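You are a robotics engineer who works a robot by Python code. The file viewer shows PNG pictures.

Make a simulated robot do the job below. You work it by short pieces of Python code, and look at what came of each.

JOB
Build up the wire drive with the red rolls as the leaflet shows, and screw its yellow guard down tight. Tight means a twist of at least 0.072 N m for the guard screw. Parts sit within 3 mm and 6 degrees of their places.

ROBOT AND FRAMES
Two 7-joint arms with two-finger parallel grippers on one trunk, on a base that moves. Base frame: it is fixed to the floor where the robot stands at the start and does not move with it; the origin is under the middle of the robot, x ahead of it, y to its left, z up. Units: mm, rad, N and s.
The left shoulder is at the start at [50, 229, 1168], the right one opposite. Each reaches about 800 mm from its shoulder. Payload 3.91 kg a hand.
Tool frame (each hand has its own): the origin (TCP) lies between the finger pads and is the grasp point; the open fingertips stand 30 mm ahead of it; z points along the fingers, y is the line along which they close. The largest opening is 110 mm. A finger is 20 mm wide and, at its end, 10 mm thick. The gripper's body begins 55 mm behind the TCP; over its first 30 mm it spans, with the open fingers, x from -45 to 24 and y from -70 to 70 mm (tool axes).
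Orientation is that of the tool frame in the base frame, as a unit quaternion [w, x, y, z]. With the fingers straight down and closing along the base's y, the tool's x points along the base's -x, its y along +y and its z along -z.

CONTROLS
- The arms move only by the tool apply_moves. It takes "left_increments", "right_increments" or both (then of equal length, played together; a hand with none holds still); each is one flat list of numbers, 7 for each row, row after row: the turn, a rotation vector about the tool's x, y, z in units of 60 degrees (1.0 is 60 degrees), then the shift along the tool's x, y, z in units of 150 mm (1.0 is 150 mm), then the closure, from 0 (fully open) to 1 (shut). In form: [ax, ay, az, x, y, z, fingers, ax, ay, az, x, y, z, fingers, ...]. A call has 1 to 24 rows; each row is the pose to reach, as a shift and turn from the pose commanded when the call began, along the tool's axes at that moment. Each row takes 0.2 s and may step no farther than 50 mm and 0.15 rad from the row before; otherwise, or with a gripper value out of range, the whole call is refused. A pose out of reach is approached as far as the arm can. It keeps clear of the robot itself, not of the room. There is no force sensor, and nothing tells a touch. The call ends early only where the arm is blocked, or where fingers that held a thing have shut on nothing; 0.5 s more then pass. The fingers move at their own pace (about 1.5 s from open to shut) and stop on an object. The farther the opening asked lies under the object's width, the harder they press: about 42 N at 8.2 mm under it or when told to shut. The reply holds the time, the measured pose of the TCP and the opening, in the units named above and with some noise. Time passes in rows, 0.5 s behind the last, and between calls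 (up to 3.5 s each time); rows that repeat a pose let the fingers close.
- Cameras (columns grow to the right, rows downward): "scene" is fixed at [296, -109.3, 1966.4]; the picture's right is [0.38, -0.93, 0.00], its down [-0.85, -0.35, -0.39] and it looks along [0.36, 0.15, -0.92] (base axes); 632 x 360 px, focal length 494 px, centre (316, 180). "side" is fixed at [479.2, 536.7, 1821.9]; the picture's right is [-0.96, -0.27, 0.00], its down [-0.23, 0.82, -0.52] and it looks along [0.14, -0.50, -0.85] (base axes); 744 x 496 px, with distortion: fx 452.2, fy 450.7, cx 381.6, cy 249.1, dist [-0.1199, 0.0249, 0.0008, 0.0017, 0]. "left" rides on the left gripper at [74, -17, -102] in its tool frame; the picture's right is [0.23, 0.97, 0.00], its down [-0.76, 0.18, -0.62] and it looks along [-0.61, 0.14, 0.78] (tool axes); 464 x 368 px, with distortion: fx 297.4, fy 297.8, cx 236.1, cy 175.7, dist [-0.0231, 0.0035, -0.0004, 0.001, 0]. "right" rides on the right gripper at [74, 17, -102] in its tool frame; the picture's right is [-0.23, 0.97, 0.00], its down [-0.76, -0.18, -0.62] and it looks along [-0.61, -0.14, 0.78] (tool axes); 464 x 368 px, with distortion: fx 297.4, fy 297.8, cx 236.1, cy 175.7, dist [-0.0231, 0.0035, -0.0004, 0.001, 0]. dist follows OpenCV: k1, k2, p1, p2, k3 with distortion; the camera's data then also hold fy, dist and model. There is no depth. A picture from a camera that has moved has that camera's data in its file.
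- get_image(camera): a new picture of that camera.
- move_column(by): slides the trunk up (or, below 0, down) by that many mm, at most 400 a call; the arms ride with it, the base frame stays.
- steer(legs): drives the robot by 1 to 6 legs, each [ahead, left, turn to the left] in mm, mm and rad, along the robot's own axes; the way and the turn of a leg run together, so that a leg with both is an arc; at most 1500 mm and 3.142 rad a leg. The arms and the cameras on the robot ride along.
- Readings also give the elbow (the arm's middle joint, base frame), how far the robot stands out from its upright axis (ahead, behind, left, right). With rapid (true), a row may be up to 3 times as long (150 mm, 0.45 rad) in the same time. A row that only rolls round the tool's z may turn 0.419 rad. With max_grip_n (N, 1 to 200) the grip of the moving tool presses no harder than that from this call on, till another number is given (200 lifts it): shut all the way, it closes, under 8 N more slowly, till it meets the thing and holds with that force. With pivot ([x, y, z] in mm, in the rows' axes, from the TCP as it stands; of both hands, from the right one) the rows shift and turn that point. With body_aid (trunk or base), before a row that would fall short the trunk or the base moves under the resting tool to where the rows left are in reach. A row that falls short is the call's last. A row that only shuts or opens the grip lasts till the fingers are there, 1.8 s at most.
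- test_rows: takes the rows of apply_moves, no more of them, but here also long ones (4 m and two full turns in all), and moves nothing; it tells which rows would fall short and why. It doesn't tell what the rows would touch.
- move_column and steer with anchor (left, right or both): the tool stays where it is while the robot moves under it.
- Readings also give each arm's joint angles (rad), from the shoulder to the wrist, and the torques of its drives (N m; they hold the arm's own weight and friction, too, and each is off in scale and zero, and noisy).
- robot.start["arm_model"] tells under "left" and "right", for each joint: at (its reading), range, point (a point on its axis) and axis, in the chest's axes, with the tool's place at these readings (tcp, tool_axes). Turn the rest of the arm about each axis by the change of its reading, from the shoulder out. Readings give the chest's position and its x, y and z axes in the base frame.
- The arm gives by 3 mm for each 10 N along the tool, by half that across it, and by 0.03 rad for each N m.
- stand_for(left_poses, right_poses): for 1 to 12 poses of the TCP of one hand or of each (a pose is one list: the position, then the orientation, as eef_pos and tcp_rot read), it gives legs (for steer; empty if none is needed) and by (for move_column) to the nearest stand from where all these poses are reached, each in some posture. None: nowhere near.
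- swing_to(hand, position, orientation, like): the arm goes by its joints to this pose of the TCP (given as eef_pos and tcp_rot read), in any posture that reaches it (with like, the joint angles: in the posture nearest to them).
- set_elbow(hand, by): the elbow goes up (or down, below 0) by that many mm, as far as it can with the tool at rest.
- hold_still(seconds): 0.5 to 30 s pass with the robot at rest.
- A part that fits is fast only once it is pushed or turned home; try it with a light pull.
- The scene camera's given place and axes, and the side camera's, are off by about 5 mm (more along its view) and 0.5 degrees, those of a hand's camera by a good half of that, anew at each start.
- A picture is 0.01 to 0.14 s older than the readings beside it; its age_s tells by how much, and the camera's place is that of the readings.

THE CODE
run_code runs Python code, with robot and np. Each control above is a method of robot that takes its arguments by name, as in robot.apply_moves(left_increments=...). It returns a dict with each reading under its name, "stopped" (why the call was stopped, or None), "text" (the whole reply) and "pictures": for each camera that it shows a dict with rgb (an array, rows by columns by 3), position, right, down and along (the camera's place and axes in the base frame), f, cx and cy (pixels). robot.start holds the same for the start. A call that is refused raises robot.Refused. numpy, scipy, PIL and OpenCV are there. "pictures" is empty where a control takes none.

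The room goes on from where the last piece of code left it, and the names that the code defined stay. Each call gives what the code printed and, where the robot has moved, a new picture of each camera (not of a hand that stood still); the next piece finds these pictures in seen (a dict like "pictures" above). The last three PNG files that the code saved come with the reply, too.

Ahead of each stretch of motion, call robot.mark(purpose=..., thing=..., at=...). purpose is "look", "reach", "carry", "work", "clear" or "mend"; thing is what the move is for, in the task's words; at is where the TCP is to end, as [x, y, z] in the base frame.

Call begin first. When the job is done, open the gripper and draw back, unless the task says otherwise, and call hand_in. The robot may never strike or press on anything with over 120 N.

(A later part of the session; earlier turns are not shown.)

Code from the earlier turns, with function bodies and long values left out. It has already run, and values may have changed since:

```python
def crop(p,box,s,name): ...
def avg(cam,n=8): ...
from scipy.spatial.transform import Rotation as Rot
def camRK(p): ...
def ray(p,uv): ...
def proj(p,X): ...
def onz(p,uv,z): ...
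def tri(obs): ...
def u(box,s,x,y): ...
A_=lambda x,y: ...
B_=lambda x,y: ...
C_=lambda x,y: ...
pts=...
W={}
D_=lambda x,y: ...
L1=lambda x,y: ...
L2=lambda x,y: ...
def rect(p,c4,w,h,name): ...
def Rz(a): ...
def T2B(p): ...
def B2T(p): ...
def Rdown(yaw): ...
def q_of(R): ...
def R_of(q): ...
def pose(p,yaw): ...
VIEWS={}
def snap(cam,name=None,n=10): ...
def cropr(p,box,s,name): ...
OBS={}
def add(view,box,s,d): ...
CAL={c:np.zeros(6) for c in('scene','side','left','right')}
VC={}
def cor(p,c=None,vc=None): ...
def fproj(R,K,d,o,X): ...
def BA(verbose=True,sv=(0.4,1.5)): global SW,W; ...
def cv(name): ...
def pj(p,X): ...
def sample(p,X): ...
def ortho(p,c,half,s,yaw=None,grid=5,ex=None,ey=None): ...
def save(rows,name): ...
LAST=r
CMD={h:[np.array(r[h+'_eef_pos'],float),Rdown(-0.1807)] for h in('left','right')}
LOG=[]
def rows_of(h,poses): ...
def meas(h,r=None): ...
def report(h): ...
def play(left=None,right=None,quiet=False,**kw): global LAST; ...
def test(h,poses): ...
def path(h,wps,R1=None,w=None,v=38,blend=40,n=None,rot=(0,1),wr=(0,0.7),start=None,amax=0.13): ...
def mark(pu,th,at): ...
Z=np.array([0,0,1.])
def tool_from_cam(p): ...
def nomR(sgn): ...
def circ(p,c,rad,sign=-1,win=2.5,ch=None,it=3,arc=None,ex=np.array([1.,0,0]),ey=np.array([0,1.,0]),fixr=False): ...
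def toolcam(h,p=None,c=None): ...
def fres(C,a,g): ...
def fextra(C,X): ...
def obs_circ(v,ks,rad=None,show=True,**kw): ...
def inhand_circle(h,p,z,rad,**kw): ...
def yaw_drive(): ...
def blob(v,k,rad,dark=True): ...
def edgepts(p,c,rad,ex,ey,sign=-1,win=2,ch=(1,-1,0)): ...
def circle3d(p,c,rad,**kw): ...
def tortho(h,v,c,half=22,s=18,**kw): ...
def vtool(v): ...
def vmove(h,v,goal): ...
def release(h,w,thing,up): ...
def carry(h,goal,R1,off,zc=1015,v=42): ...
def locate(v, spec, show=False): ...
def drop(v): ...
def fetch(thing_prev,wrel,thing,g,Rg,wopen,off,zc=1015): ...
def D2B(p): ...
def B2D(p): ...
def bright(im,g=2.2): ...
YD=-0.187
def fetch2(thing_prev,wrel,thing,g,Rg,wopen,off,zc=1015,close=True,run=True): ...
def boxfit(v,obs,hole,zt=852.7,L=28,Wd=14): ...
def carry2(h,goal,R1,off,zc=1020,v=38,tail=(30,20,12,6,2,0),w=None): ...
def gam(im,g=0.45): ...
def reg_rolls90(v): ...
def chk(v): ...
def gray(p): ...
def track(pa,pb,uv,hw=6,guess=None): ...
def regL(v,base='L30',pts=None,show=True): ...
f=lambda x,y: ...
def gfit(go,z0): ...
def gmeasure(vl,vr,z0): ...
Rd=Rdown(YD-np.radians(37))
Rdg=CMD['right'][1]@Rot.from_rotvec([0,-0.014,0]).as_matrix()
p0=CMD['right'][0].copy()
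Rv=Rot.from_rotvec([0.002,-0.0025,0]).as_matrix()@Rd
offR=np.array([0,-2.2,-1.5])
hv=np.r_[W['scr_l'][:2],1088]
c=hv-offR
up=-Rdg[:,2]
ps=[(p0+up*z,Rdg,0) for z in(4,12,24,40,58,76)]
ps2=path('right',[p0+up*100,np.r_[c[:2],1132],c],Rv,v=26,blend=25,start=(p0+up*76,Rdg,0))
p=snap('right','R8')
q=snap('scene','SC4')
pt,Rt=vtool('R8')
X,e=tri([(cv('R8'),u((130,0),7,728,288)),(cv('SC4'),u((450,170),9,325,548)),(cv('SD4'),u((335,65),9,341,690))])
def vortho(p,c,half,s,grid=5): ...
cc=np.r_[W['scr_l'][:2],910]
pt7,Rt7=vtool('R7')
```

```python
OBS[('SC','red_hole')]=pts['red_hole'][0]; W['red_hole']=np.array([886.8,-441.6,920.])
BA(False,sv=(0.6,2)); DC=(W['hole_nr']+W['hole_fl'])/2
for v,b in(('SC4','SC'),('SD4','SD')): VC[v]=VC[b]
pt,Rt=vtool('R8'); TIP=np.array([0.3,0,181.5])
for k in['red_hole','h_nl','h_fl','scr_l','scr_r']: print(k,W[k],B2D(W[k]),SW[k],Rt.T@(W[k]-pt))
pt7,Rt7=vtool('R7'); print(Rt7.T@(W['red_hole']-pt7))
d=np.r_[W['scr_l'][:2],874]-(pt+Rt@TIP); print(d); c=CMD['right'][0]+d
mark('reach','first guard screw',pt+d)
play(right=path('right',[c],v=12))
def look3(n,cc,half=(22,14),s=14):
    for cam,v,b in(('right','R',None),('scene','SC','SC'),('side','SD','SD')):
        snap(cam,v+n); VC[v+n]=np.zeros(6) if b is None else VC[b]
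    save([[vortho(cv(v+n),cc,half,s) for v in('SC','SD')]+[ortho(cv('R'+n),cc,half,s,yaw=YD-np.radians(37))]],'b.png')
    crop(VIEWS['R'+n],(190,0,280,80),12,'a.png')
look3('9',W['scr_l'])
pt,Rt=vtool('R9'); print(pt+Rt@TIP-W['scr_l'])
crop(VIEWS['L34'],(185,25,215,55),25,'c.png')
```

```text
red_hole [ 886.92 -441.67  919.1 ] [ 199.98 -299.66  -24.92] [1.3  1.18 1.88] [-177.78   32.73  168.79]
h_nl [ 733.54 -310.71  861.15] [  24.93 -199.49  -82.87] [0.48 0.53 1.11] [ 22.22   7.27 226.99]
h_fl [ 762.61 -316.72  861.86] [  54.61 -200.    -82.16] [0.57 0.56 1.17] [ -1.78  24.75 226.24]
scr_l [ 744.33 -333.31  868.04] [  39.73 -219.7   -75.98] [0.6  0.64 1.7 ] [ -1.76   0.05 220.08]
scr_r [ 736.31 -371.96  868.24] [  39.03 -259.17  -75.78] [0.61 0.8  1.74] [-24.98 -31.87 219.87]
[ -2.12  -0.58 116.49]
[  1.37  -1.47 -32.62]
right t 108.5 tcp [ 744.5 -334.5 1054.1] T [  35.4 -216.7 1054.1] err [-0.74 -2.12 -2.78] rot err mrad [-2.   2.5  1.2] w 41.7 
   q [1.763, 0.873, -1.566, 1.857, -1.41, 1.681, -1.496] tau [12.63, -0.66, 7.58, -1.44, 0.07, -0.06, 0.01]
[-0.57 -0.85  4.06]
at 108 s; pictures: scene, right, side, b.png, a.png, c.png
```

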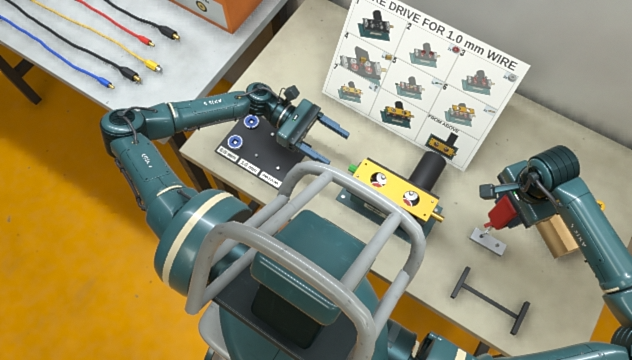

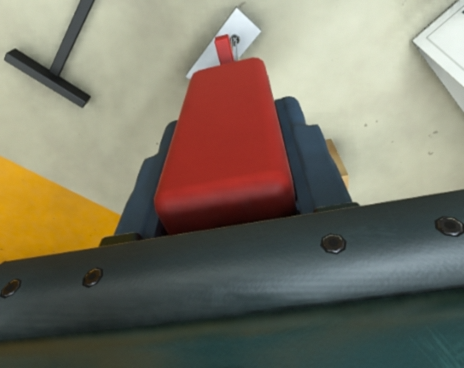

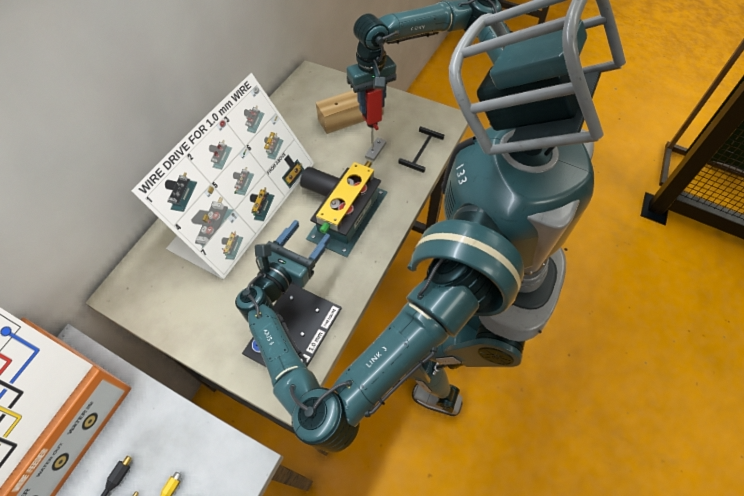

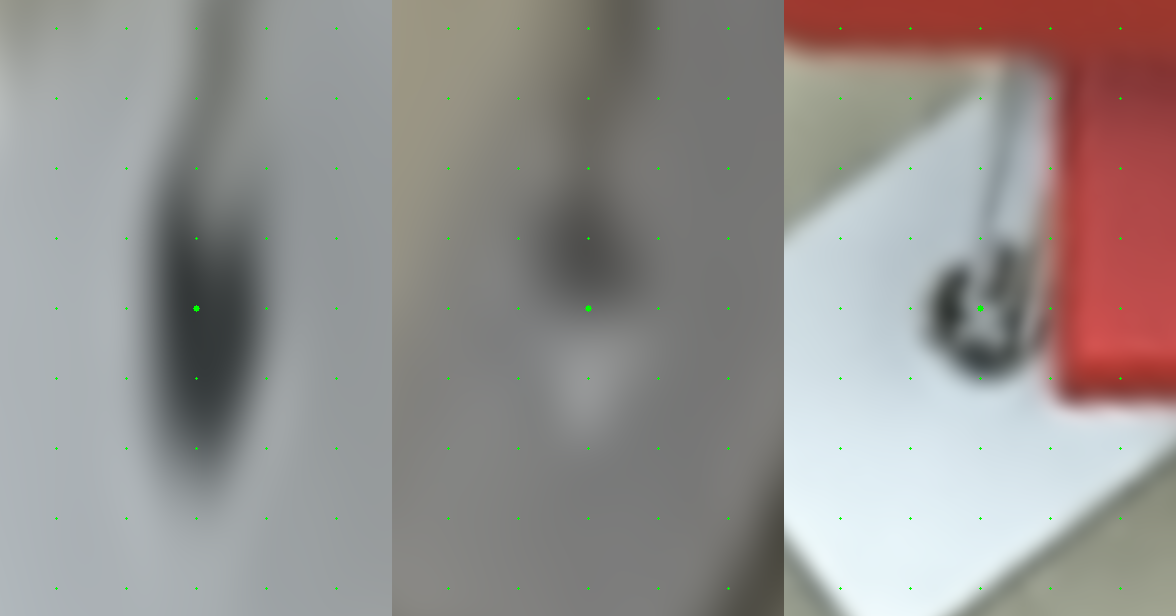

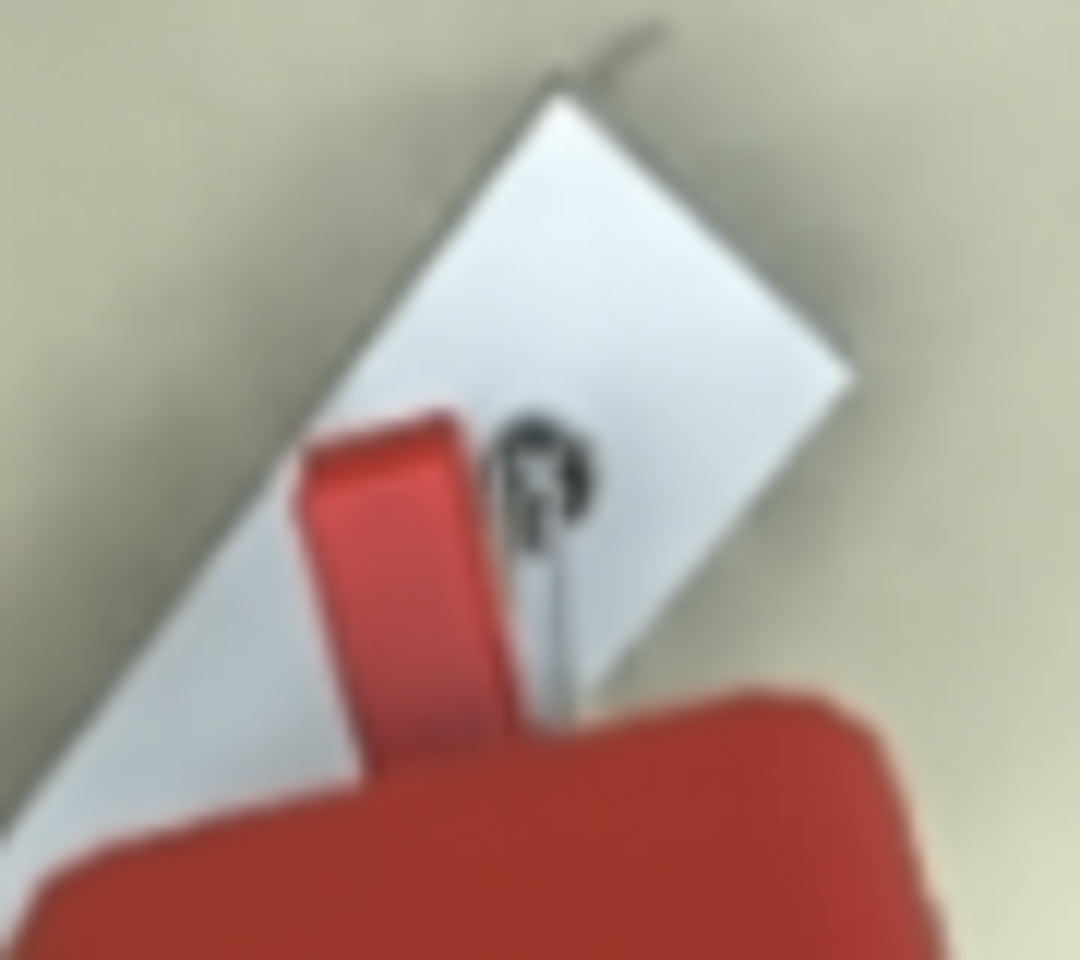

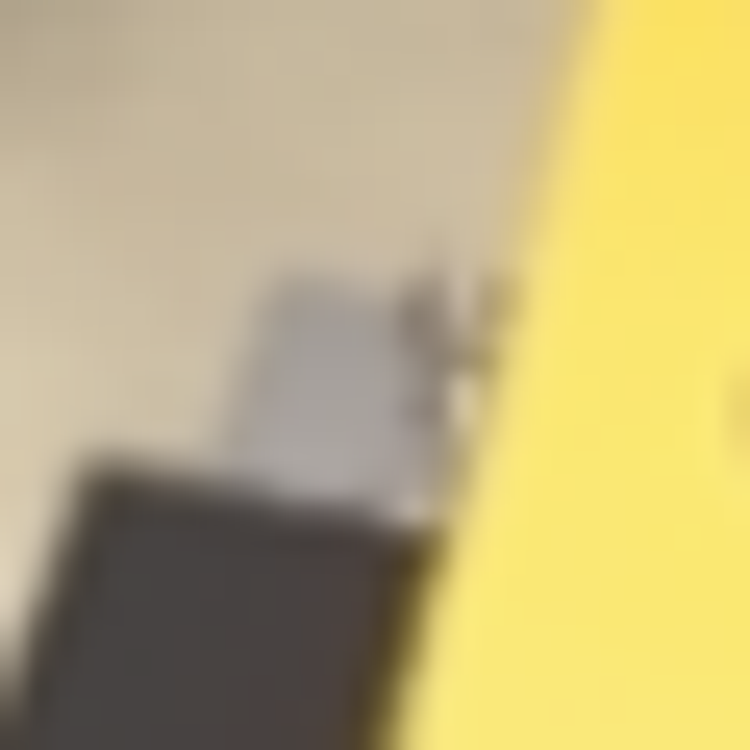

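```python
add('R9',(190,0),12,dict(h_nl=(560,87),h_fl=(862,376),scr_l=(540,474)))
pt,Rt=locate('R9',[]); print(pt+Rt@TIP-W['scr_l'], Rt.T@(W['scr_l']-pt),[(k,(pj(cv('R9'),W[k])[0]-OBS[(v,k)])) for v,k in OBS if v=='R9'])
snap('left','L35'); STAT=[W['top_nl'],W['top_fl'],D2B([0,115,-13.7]),W['bolt_nl'],D2B([46,103,-86]),D2B([49.7,-94,-24])]
PL=regL('L35'); PL4=regL('L34')
save([[vortho(PL,W['scr_l'],(25,15),14),vortho(PL4,W['scr_l'],(25,15),14),vortho(PL4,W['scr_r'],(25,15),14)]],'a.png')
save([[tortho('right',v,[0,0,181.5],10,25,grid=2) for v in('R8','R9')]],'b.png')
save([[vortho(cv(v),W['scr_l']+Z*30,(50,15),9) for v in('SC9','SD9')]],'c.png')
```

```text
view R9 corr [ 0.24  0.31  0.18  1.19 -0.54 -0.49] tool [ 744.49 -334.65 1053.73] tool-cmd [-0.75 -2.27 -3.15] rot [  -0.27   -1.26 -832.49]
[ 0.15 -1.25  4.19] [  1.33   0.73 185.69] [('h_nl', array([ 0.24, -0.1 ])), ('h_fl', array([-0.27,  0.01])), ('scr_l', array([0.07, 0.16]))]
   trk [-0.09  0.45] 0.999;   trk [-0.1   0.32] 0.987;   trk [-0.05  0.46] 0.995;   trk [-0.1   0.33] 0.996;   trk [-0.2   0.22] 0.991;   trk [-0.14 -0.06] 0.997;
   reg [-0.16 -0.54  0.13  1.04 -0.98  0.75]
   trk [-0.24  0.34] 0.999;   trk [-0.12  0.27] 0.986;   trk [-0.17  0.3 ] 0.997;   trk [-0.29  0.22] 0.997;   trk [-0.2   0.18] 0.985;   trk [-0.15 -0.01] 0.999;
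   reg [-0.06 -0.39 -0.1   0.76 -0.92  0.75]
at 108 s; pictures: a.png, b.png, c.png
```

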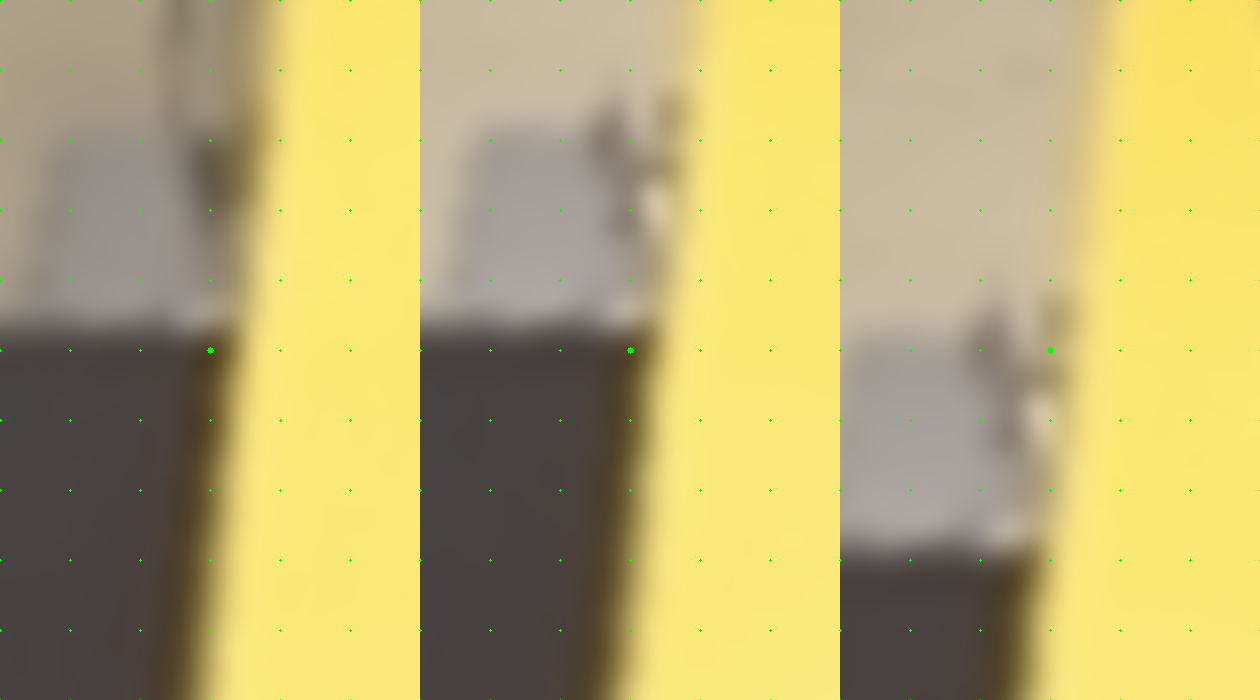

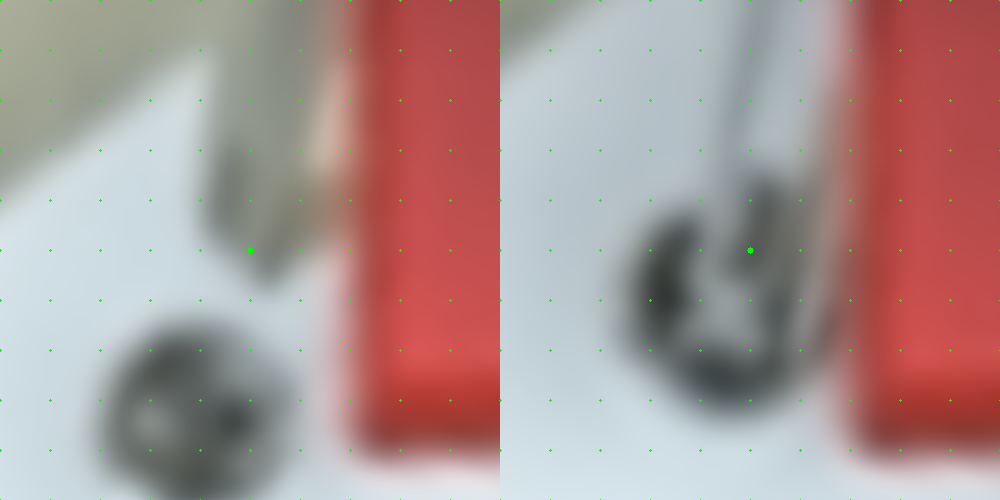

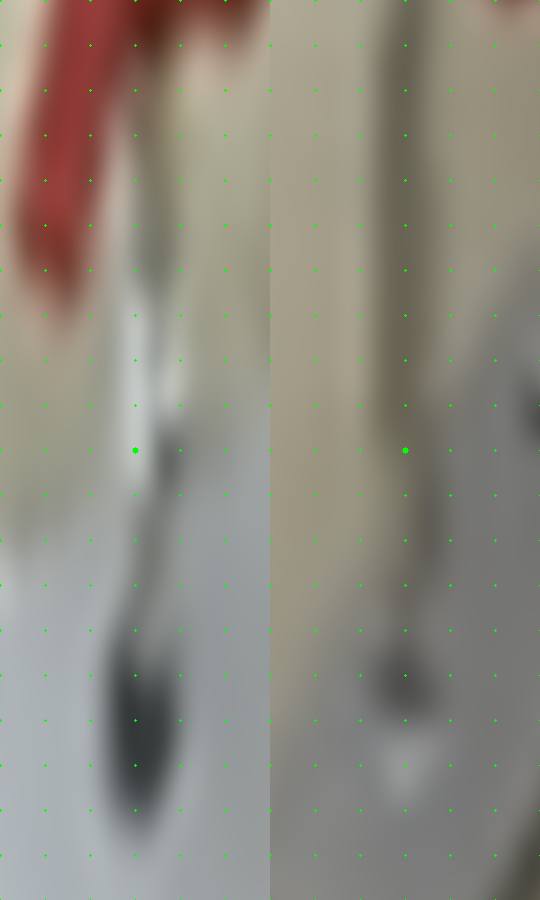

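```python
TIP=np.array([0.5,-0.4,181.5])
c0=CMD['right'][0]+np.array([0.15,1.35,0])
mark('work','first guard screw',c0-Z*8)
play(right=[(c0-Z*z,Rv,0) for z in(0,1,2.5,4,5.3)])
def look4(n,cc):
    for cam,v,b in(('right','R',None),('scene','SC','SC'),('side','SD','SD'),('left','LL',None)):
        snap(cam,v+n); VC[v+n]=np.zeros(6) if b is None else VC[b]
    global PL; PL=regL('LL'+n,show=False)
    save([[vortho(cv(v+n),cc+Z*15,(35,15),10) for v in('SC','SD')]+[vortho(PL,cc+Z*15,(35,15),10),tortho('right','R'+n,[0,0,181.5],(35,25),10)]],'b.png')
    pt,Rt=vtool('R'+n); print('tip-target',pt+Rt@TIP-cc,'tool-cmd',pt-CMD['right'][0])
look4('10',W['scr_l'])
```

```text
right t 109.6 tcp [ 744.9 -332.5 1050.1] T [  35.42 -214.66 1050.1 ] err [-0.49 -1.47 -1.48] rot err mrad [-2.   2.5  1.2] w 41.7 
   q [1.754, 0.869, -1.569, 1.859, -1.417, 1.674, -1.494] tau [12.37, 0.13, 7.49, -1.45, -0.03, -0.17, -0.05]
tip-target [-0.71  0.1   0.13] tool-cmd [-0.98 -2.29 -1.92]
at 110 s; pictures: scene, right, side, b.png
```

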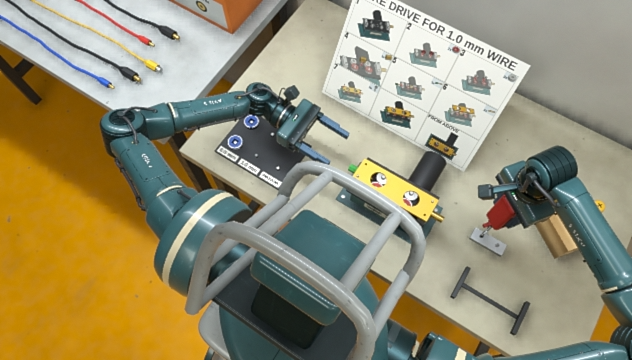

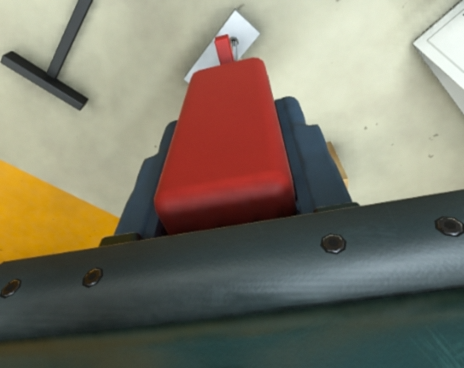

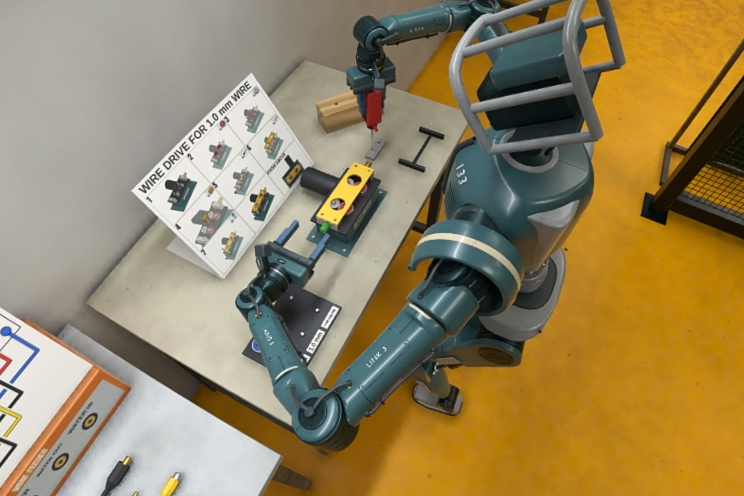

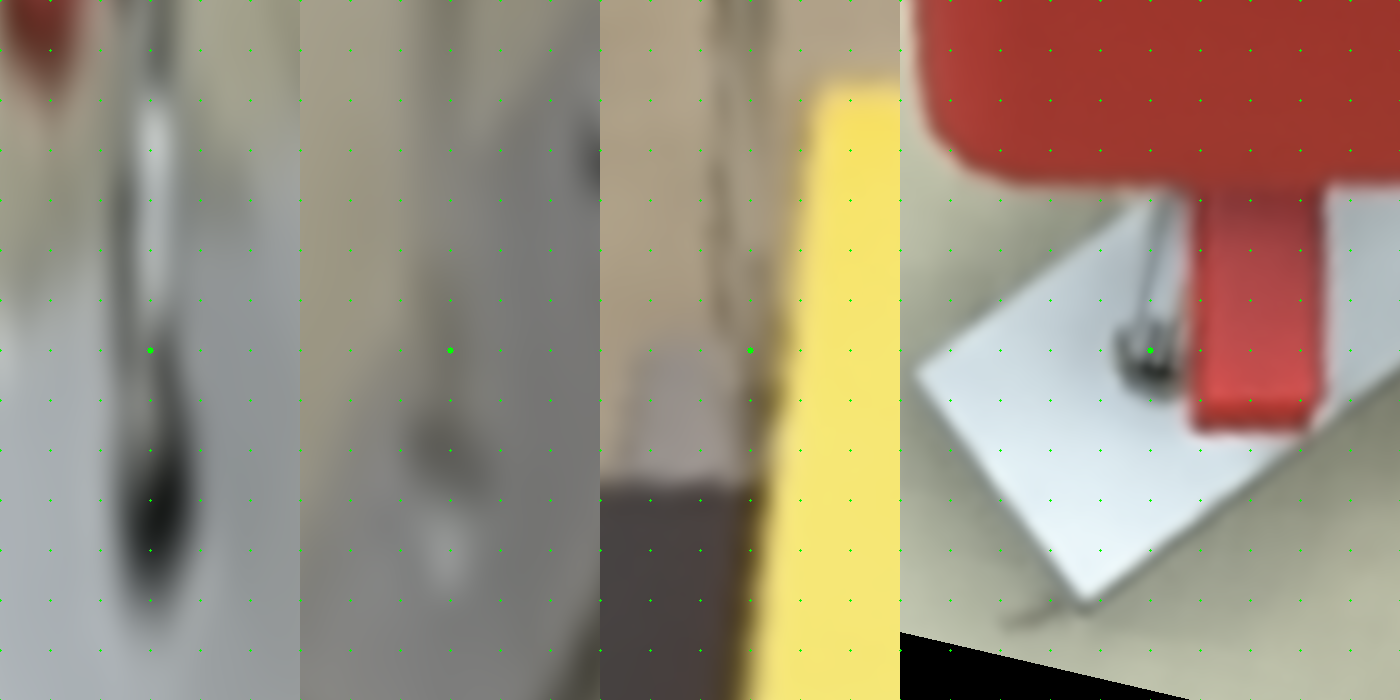

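```python
play(right=[(c0+[0.2,-0.3,0]-Z*z,Rv,0) for z in(6.3,7.3)])
look4('11',W['scr_l'])
```

```text
right t 110.5 tcp [ 745.3 -333.8 1046.8] T [  36.06 -215.86 1046.8 ] err [-0.29 -2.47 -2.78] rot err mrad [-1.19  4.33  1.2 ] w 41.7 
   q [1.749, 0.869, -1.571, 1.859, -1.421, 1.669, -1.494] tau [13.44, 0.11, 7.54, -1.37, 0.0, -0.05, -0.07]
tip-target [ 0.47 -0.82 -1.56] tool-cmd [ 0.32 -2.97 -1.6 ]
at 110 s; pictures: scene, side, b.png
```

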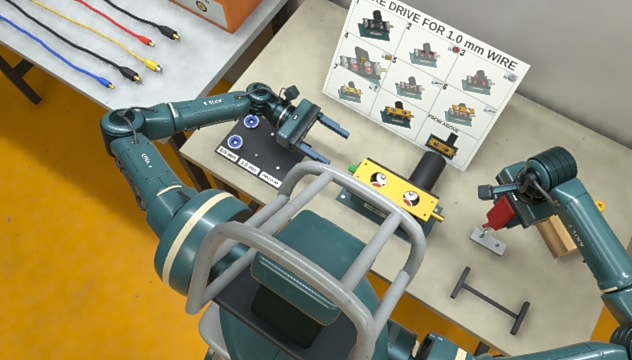

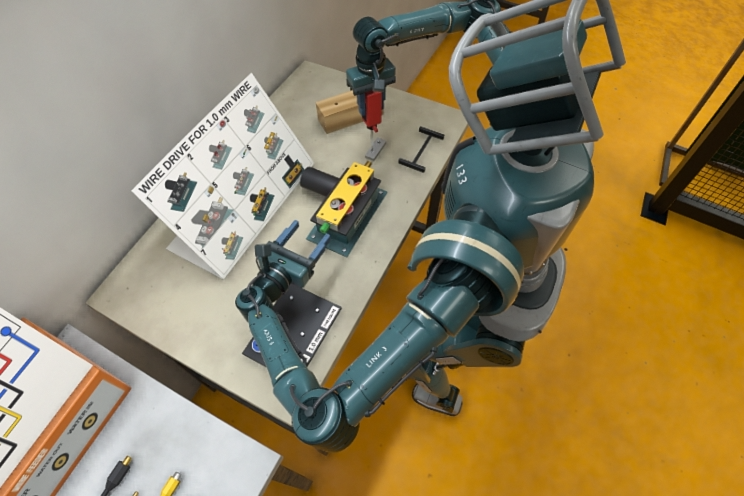

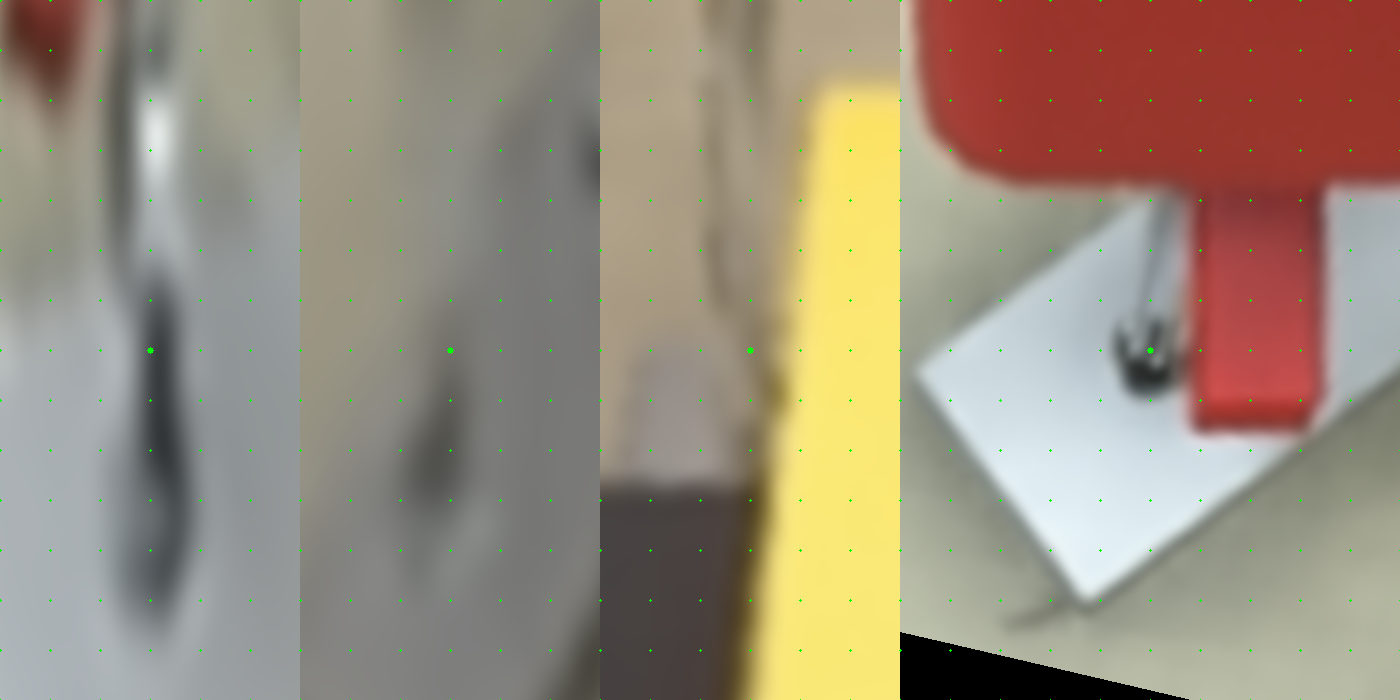

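```python
AM=robot.start['arm_model']
def fkJ(h,q):
    m=AM[h]; R=np.eye(3); t=np.zeros(3); A=[];Pp=[]
    for i in range(7):
        a=np.array(m['axis'][i]); a=a/np.linalg.norm(a); p=np.array(m['point'][i]); A.append(R@a); Pp.append(R@p+t)
        Ri=Rot.from_rotvec(a*(q[i]-m['at'][i])).as_matrix(); t=R@(p-Ri@p)+t; R=R@Ri
    return R@np.array(m['tcp'])+t,R@np.array(m['tool_axes']).T,np.array(A),np.array(Pp)
def force(h,ref,tip=TIP,r=None):
    r=r or LAST; p,R,A,Pp=fkJ(h,r[h+'_joint angles']); X=p+R@tip
    J=np.cross(A,X-Pp)/1000; dt=np.array(r[h+'_joint torques'])-np.array(ref); sg=np.array([.35,.3,.18,.18,.06,.05,.04])
    F=np.linalg.lstsq(-J[:6]/sg[:6,None],dt[:6]/sg[:6],rcond=None)[0]; print('force on tip (robot axes) N',F,' tau7',round(dt[6],3)); return F
REF=np.mean([l[1]['right_joint torques'] for l in LOG[-3:]],0)
for l in LOG[-4:]: force('right',REF,r=l[1])
c1=CMD['right'][0].copy()
play(right=[(c1-Z*z,Rv,0) for z in(1,2)]); force('right',REF)
look4('12',W['scr_l'])
```

```text
force on tip (robot axes) N [-0.22  0.09  0.89]  tau7 -0.033
force on tip (robot axes) N [ 0.18 -0.05 -0.08]  tau7 0.047
force on tip (robot axes) N [-0.21 -0.1   0.65]  tau7 -0.013
force on tip (robot axes) N [ 0.04  0.14 -0.57]  tau7 -0.033
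right t 111.0 tcp [ 745.5 -333.9 1046.3] T [  36.27 -215.92 1046.3 ] err [-0.09 -2.57 -1.28] rot err mrad [-2.   2.5  1.2] w 41.7 
   q [1.747, 0.871, -1.571, 1.859, -1.422, 1.667, -1.496] tau [11.75, -0.37, 6.51, -1.66, -0.08, -0.13, -0.08]
force on tip (robot axes) N [-0.3   0.07  3.25]  tau7 -0.043
tip-target [ 0.86 -0.95 -2.02] tool-cmd [ 0.51 -3.09 -0.06]
at 111 s; pictures: scene, side, b.png
```

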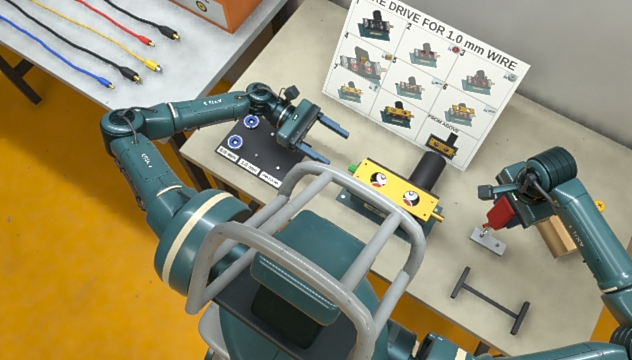

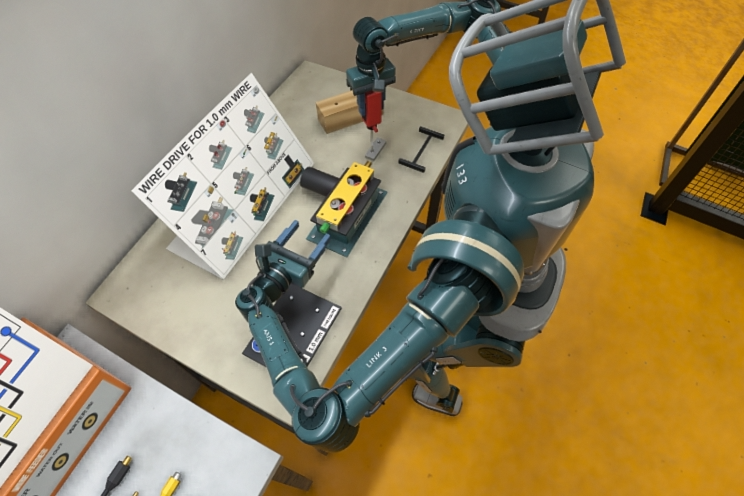

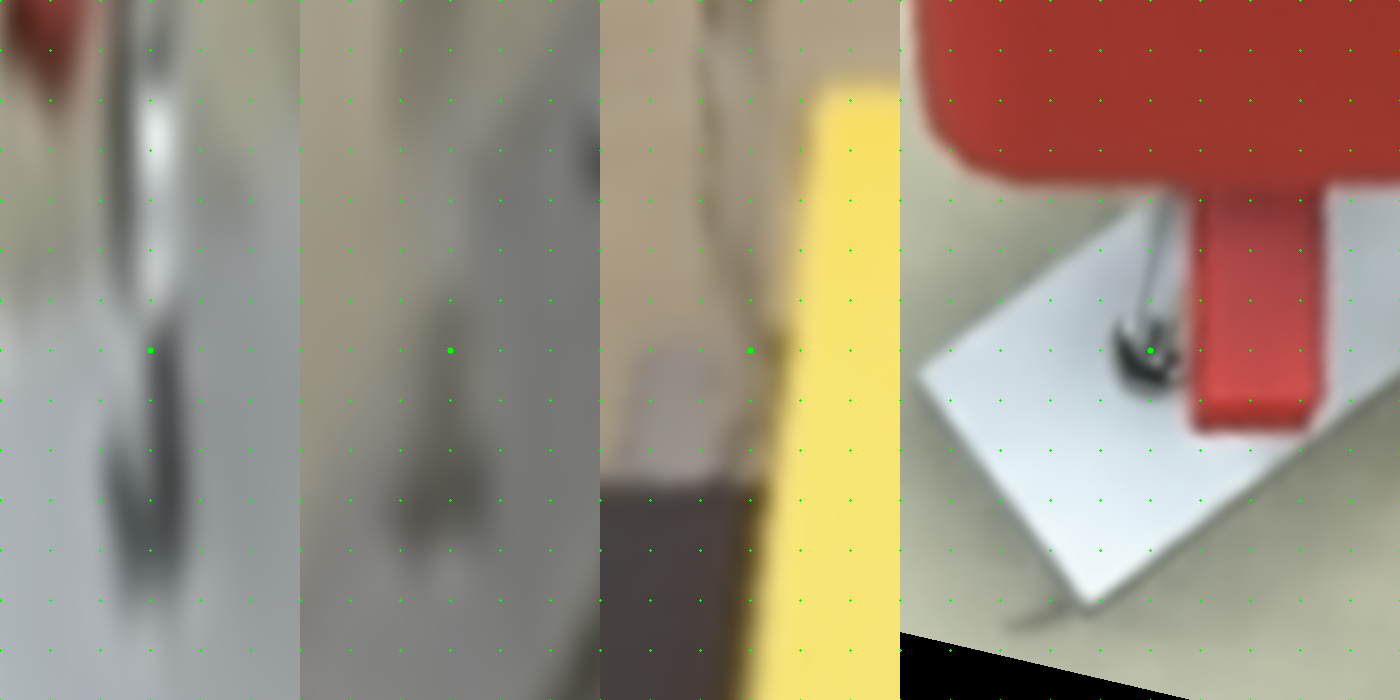

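```python
PICK_CMD=CMD['right'][0].copy(); c1=CMD['right'][0].copy()
mark('carry','first guard screw',c1+Z*45)
play(right=[(c1+Z*z,Rv,0) for z in(2,5,9,14,20,28,37,45)])
look4('13',W['scr_l']+Z*25)
crop(VIEWS['LL13'],(175,0,235,55),16,'a.png')
```

```text
right t 113.0 tcp [ 746.  -331.8 1091.7] T [  36.38 -213.76 1091.7 ] err [ 0.41 -0.47 -0.88] rot err mrad [-2.   2.5  1.2] w 41.7 
   q [1.813, 0.85, -1.52, 1.815, -1.354, 1.758, -1.501] tau [12.98, -1.05, 7.37, -1.66, -0.01, -0.09, -0.06]
tip-target [-0.35  0.24 15.35] tool-cmd [-0.73 -2.29 -2.7 ]
at 113 s; pictures: scene, right, side, b.png, a.png
```

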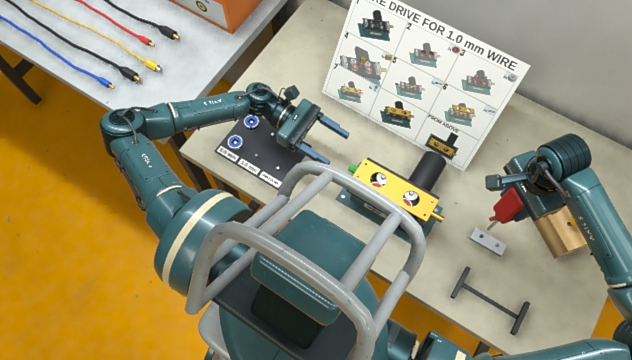

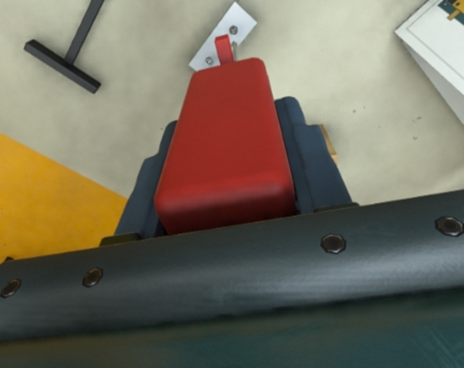

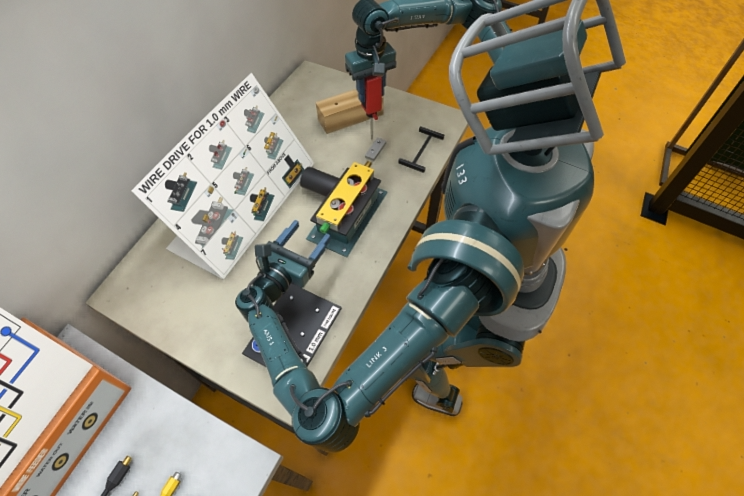

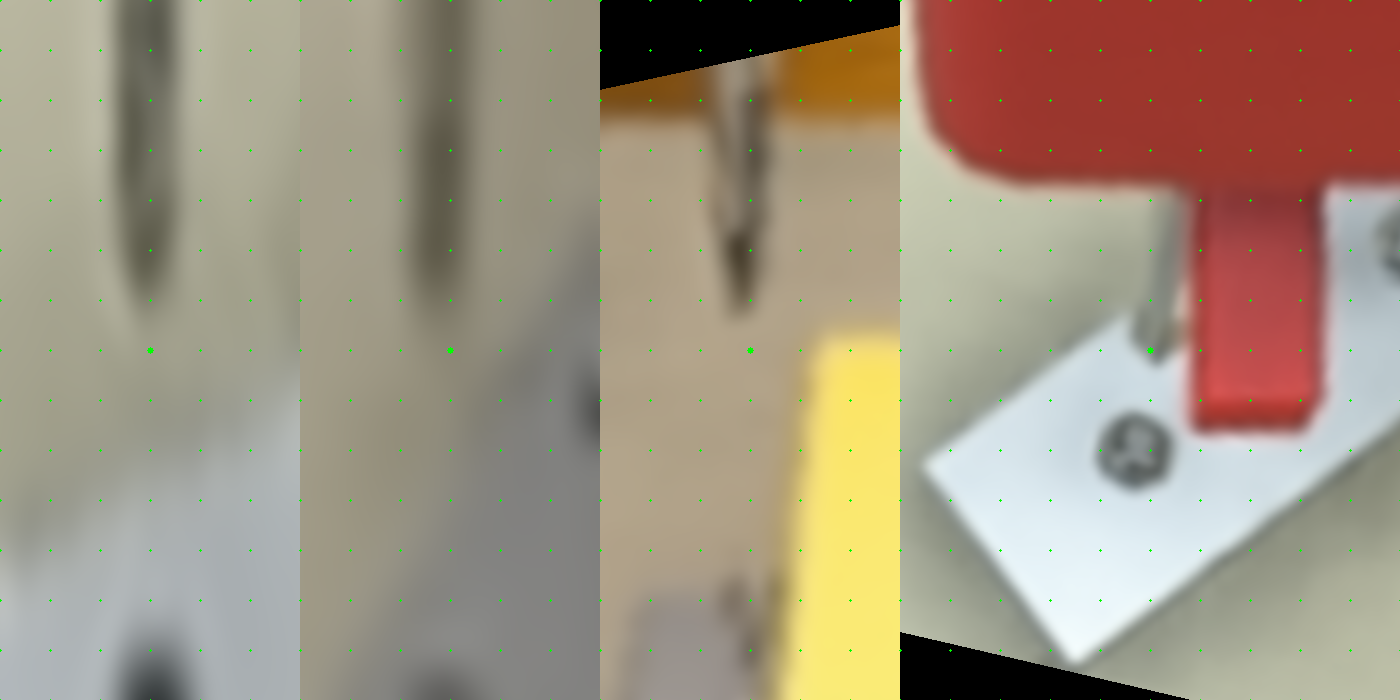

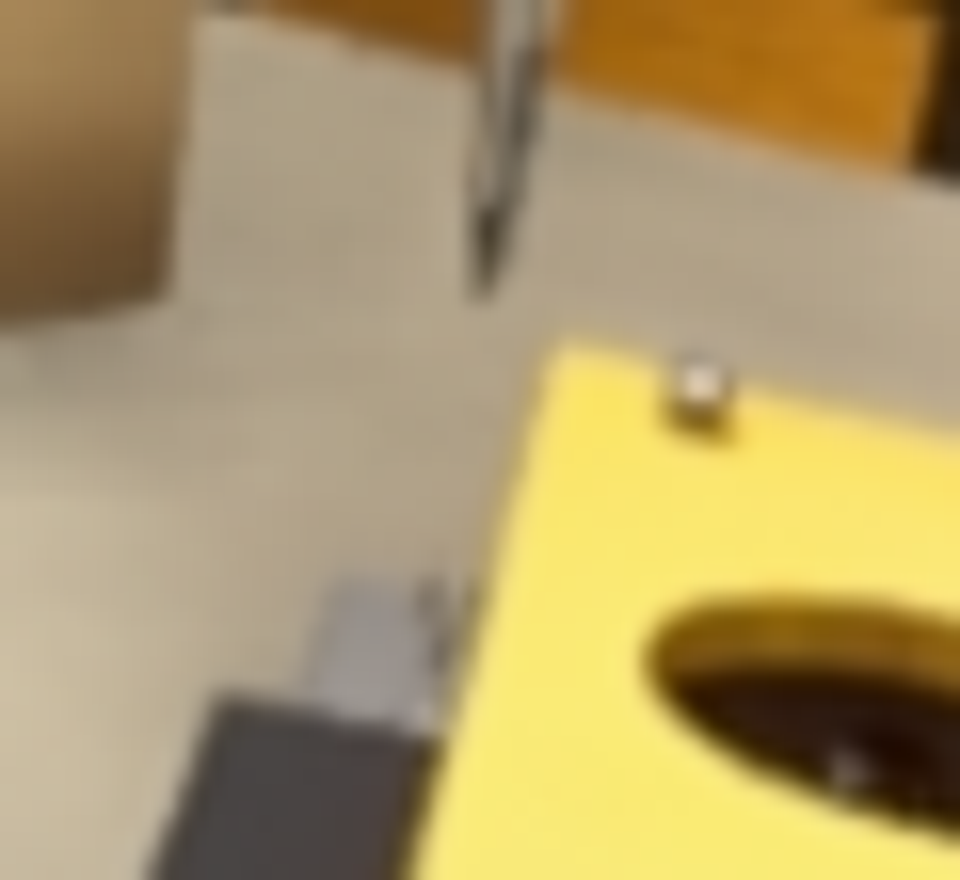

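```python
def Rtilt(yaw,t): return Rdown(YD+np.radians(yaw))@Rot.from_rotvec([0,np.radians(t),0]).as_matrix()
print(Rz(-YD)@Rtilt(120,10)[:,2])
sh=np.array(LAST['chest position'])+np.array(LAST['chest axes']).T@np.array([50,229,0]); print(B2D(sh))
for k in('scr_l','scr_r'):
    for t in(0,8,12):
        R_=Rtilt(125,t); g=np.r_[W[k][:2],869]-R_[:,2]*25
        print(k,t,round(np.linalg.norm(g-R_[:,2]*190-sh)),end=' '); test('left',[(g+Z*100,R_,30),(g,R_,30)])
```

```text
[ 0.09 -0.15 -0.98]
[-351.8   220.48  223.19]
scr_l 0 595 left hand would fall short: row 1, 2 (row 1: the arm would meet the other arm; short by 60.0 mm and 0.227 rad; no clear posture reaches the last pose from here; it does with the base 100.0 mm ahead and 0.0 to the left; it does with the tool turned by [-0.192, -0.489, 0.0] rad about the base axes; with body_aid the robot looks for a place from which the rows are in reach)
scr_l 8 566 left hand would fall short: row 1, 2 (row 1: the arm would meet the other arm; short by 48.0 mm and 0.175 rad; no clear posture reaches the last pose from here; it does with the base 100.0 mm ahead and 0.0 to the left; it does with the tool turned by [-0.087, -0.244, 0.017] rad about the base axes; with body_aid the robot looks for a place from which the rows are in reach)
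scr_l 12 552 left hand would fall short: row 1, 2 (row 1: the arm would meet the other arm; short by 43.0 mm and 0.14 rad; the last pose is in reach with the trunk moved by 50.0 mm; with body_aid the robot looks for a place from which the rows are in reach)
scr_r 0 624 left hand would fall short: row 1, 2 (row 1: the arm would meet the other arm; short by 87.0 mm and 0.314 rad; no clear posture reaches the last pose from here; it does with the base 71.0 mm ahead and -71.0 to the left; it does with the tool turned by [-0.471, -0.209, 0.0] rad about the base axes; with body_aid the robot looks for a place from which the rows are in reach)
scr_r 8 595 left hand would fall short: row 1, 2 (row 1: the arm would meet the other arm; short by 74.0 mm and 0.244 rad; no clear posture reaches the last pose from here; it does with the base 0.0 mm ahead and -100.0 to the left; it does with the tool turned by [-0.471, -0.209, 0.0] rad about the base axes; with body_aid the robot looks for a place from which the rows are in reach)
scr_r 12 581 left hand would fall short: row 1, 2 (row 1: the arm would meet the other arm; short by 67.0 mm and 0.209 rad; no clear posture reaches the last pose from here; it does with the base 0.0 mm ahead and -100.0 to the left; it does with the tool turned by [-0.087, -0.244, 0.035] rad about the base axes; with body_aid the robot looks for a place from which the rows are in reach)
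at 113 s; pictures: scene, side
```

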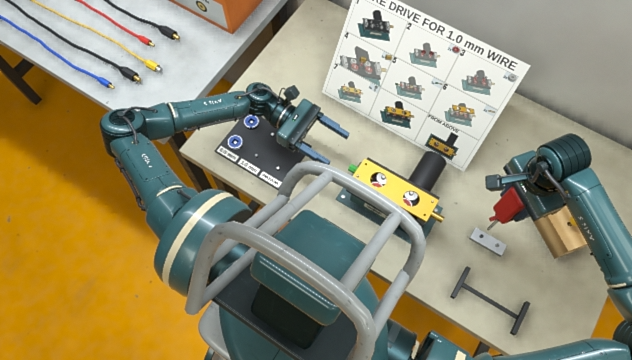

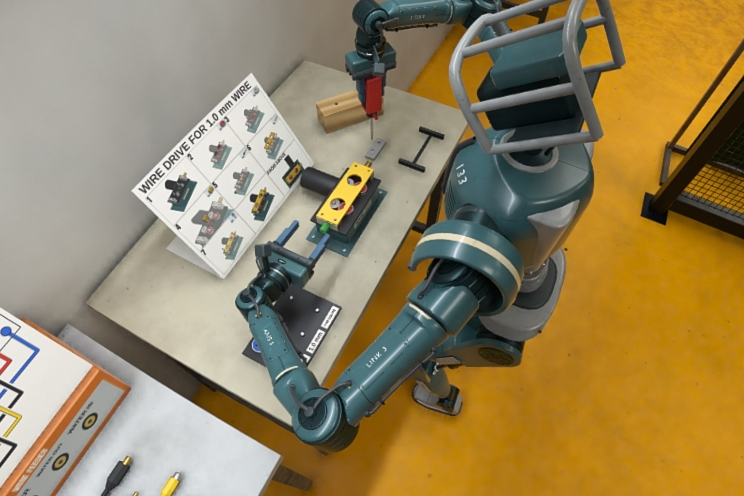

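```python
c1=PICK_CMD+np.array([-0.8,0.1,0])
mark('mend','first guard screw',c1)
play(right=[(c1+Z*z,Rv,0) for z in(39,28,17,10,6,3,0.5,-1.5,-3.5)]); force('right',REF)
look4('14',W['scr_l'])
crop(VIEWS['R14'],(170,0,300,110),9,'a.png')
```

```text
right t 115.0 tcp [ 743.8 -331.6 1046.9] T [  34.18 -213.98 1046.9 ] err [-0.99 -0.37  2.82] rot err mrad [-2.81  0.67  1.19] w 41.7 
   q [1.731, 0.871, -1.552, 1.862, -1.431, 1.676, -1.491] tau [9.04, -0.71, 4.67, -0.61, -0.13, -0.27, 0.04]
force on tip (robot axes) N [-0.48 -0.28 10.08]  tau7 0.077
tip-target [ 0.63  1.11 -4.11] tool-cmd [ 0.39 -0.94  1.35]
at 115 s; pictures: scene, right, side, b.png, a.png
```

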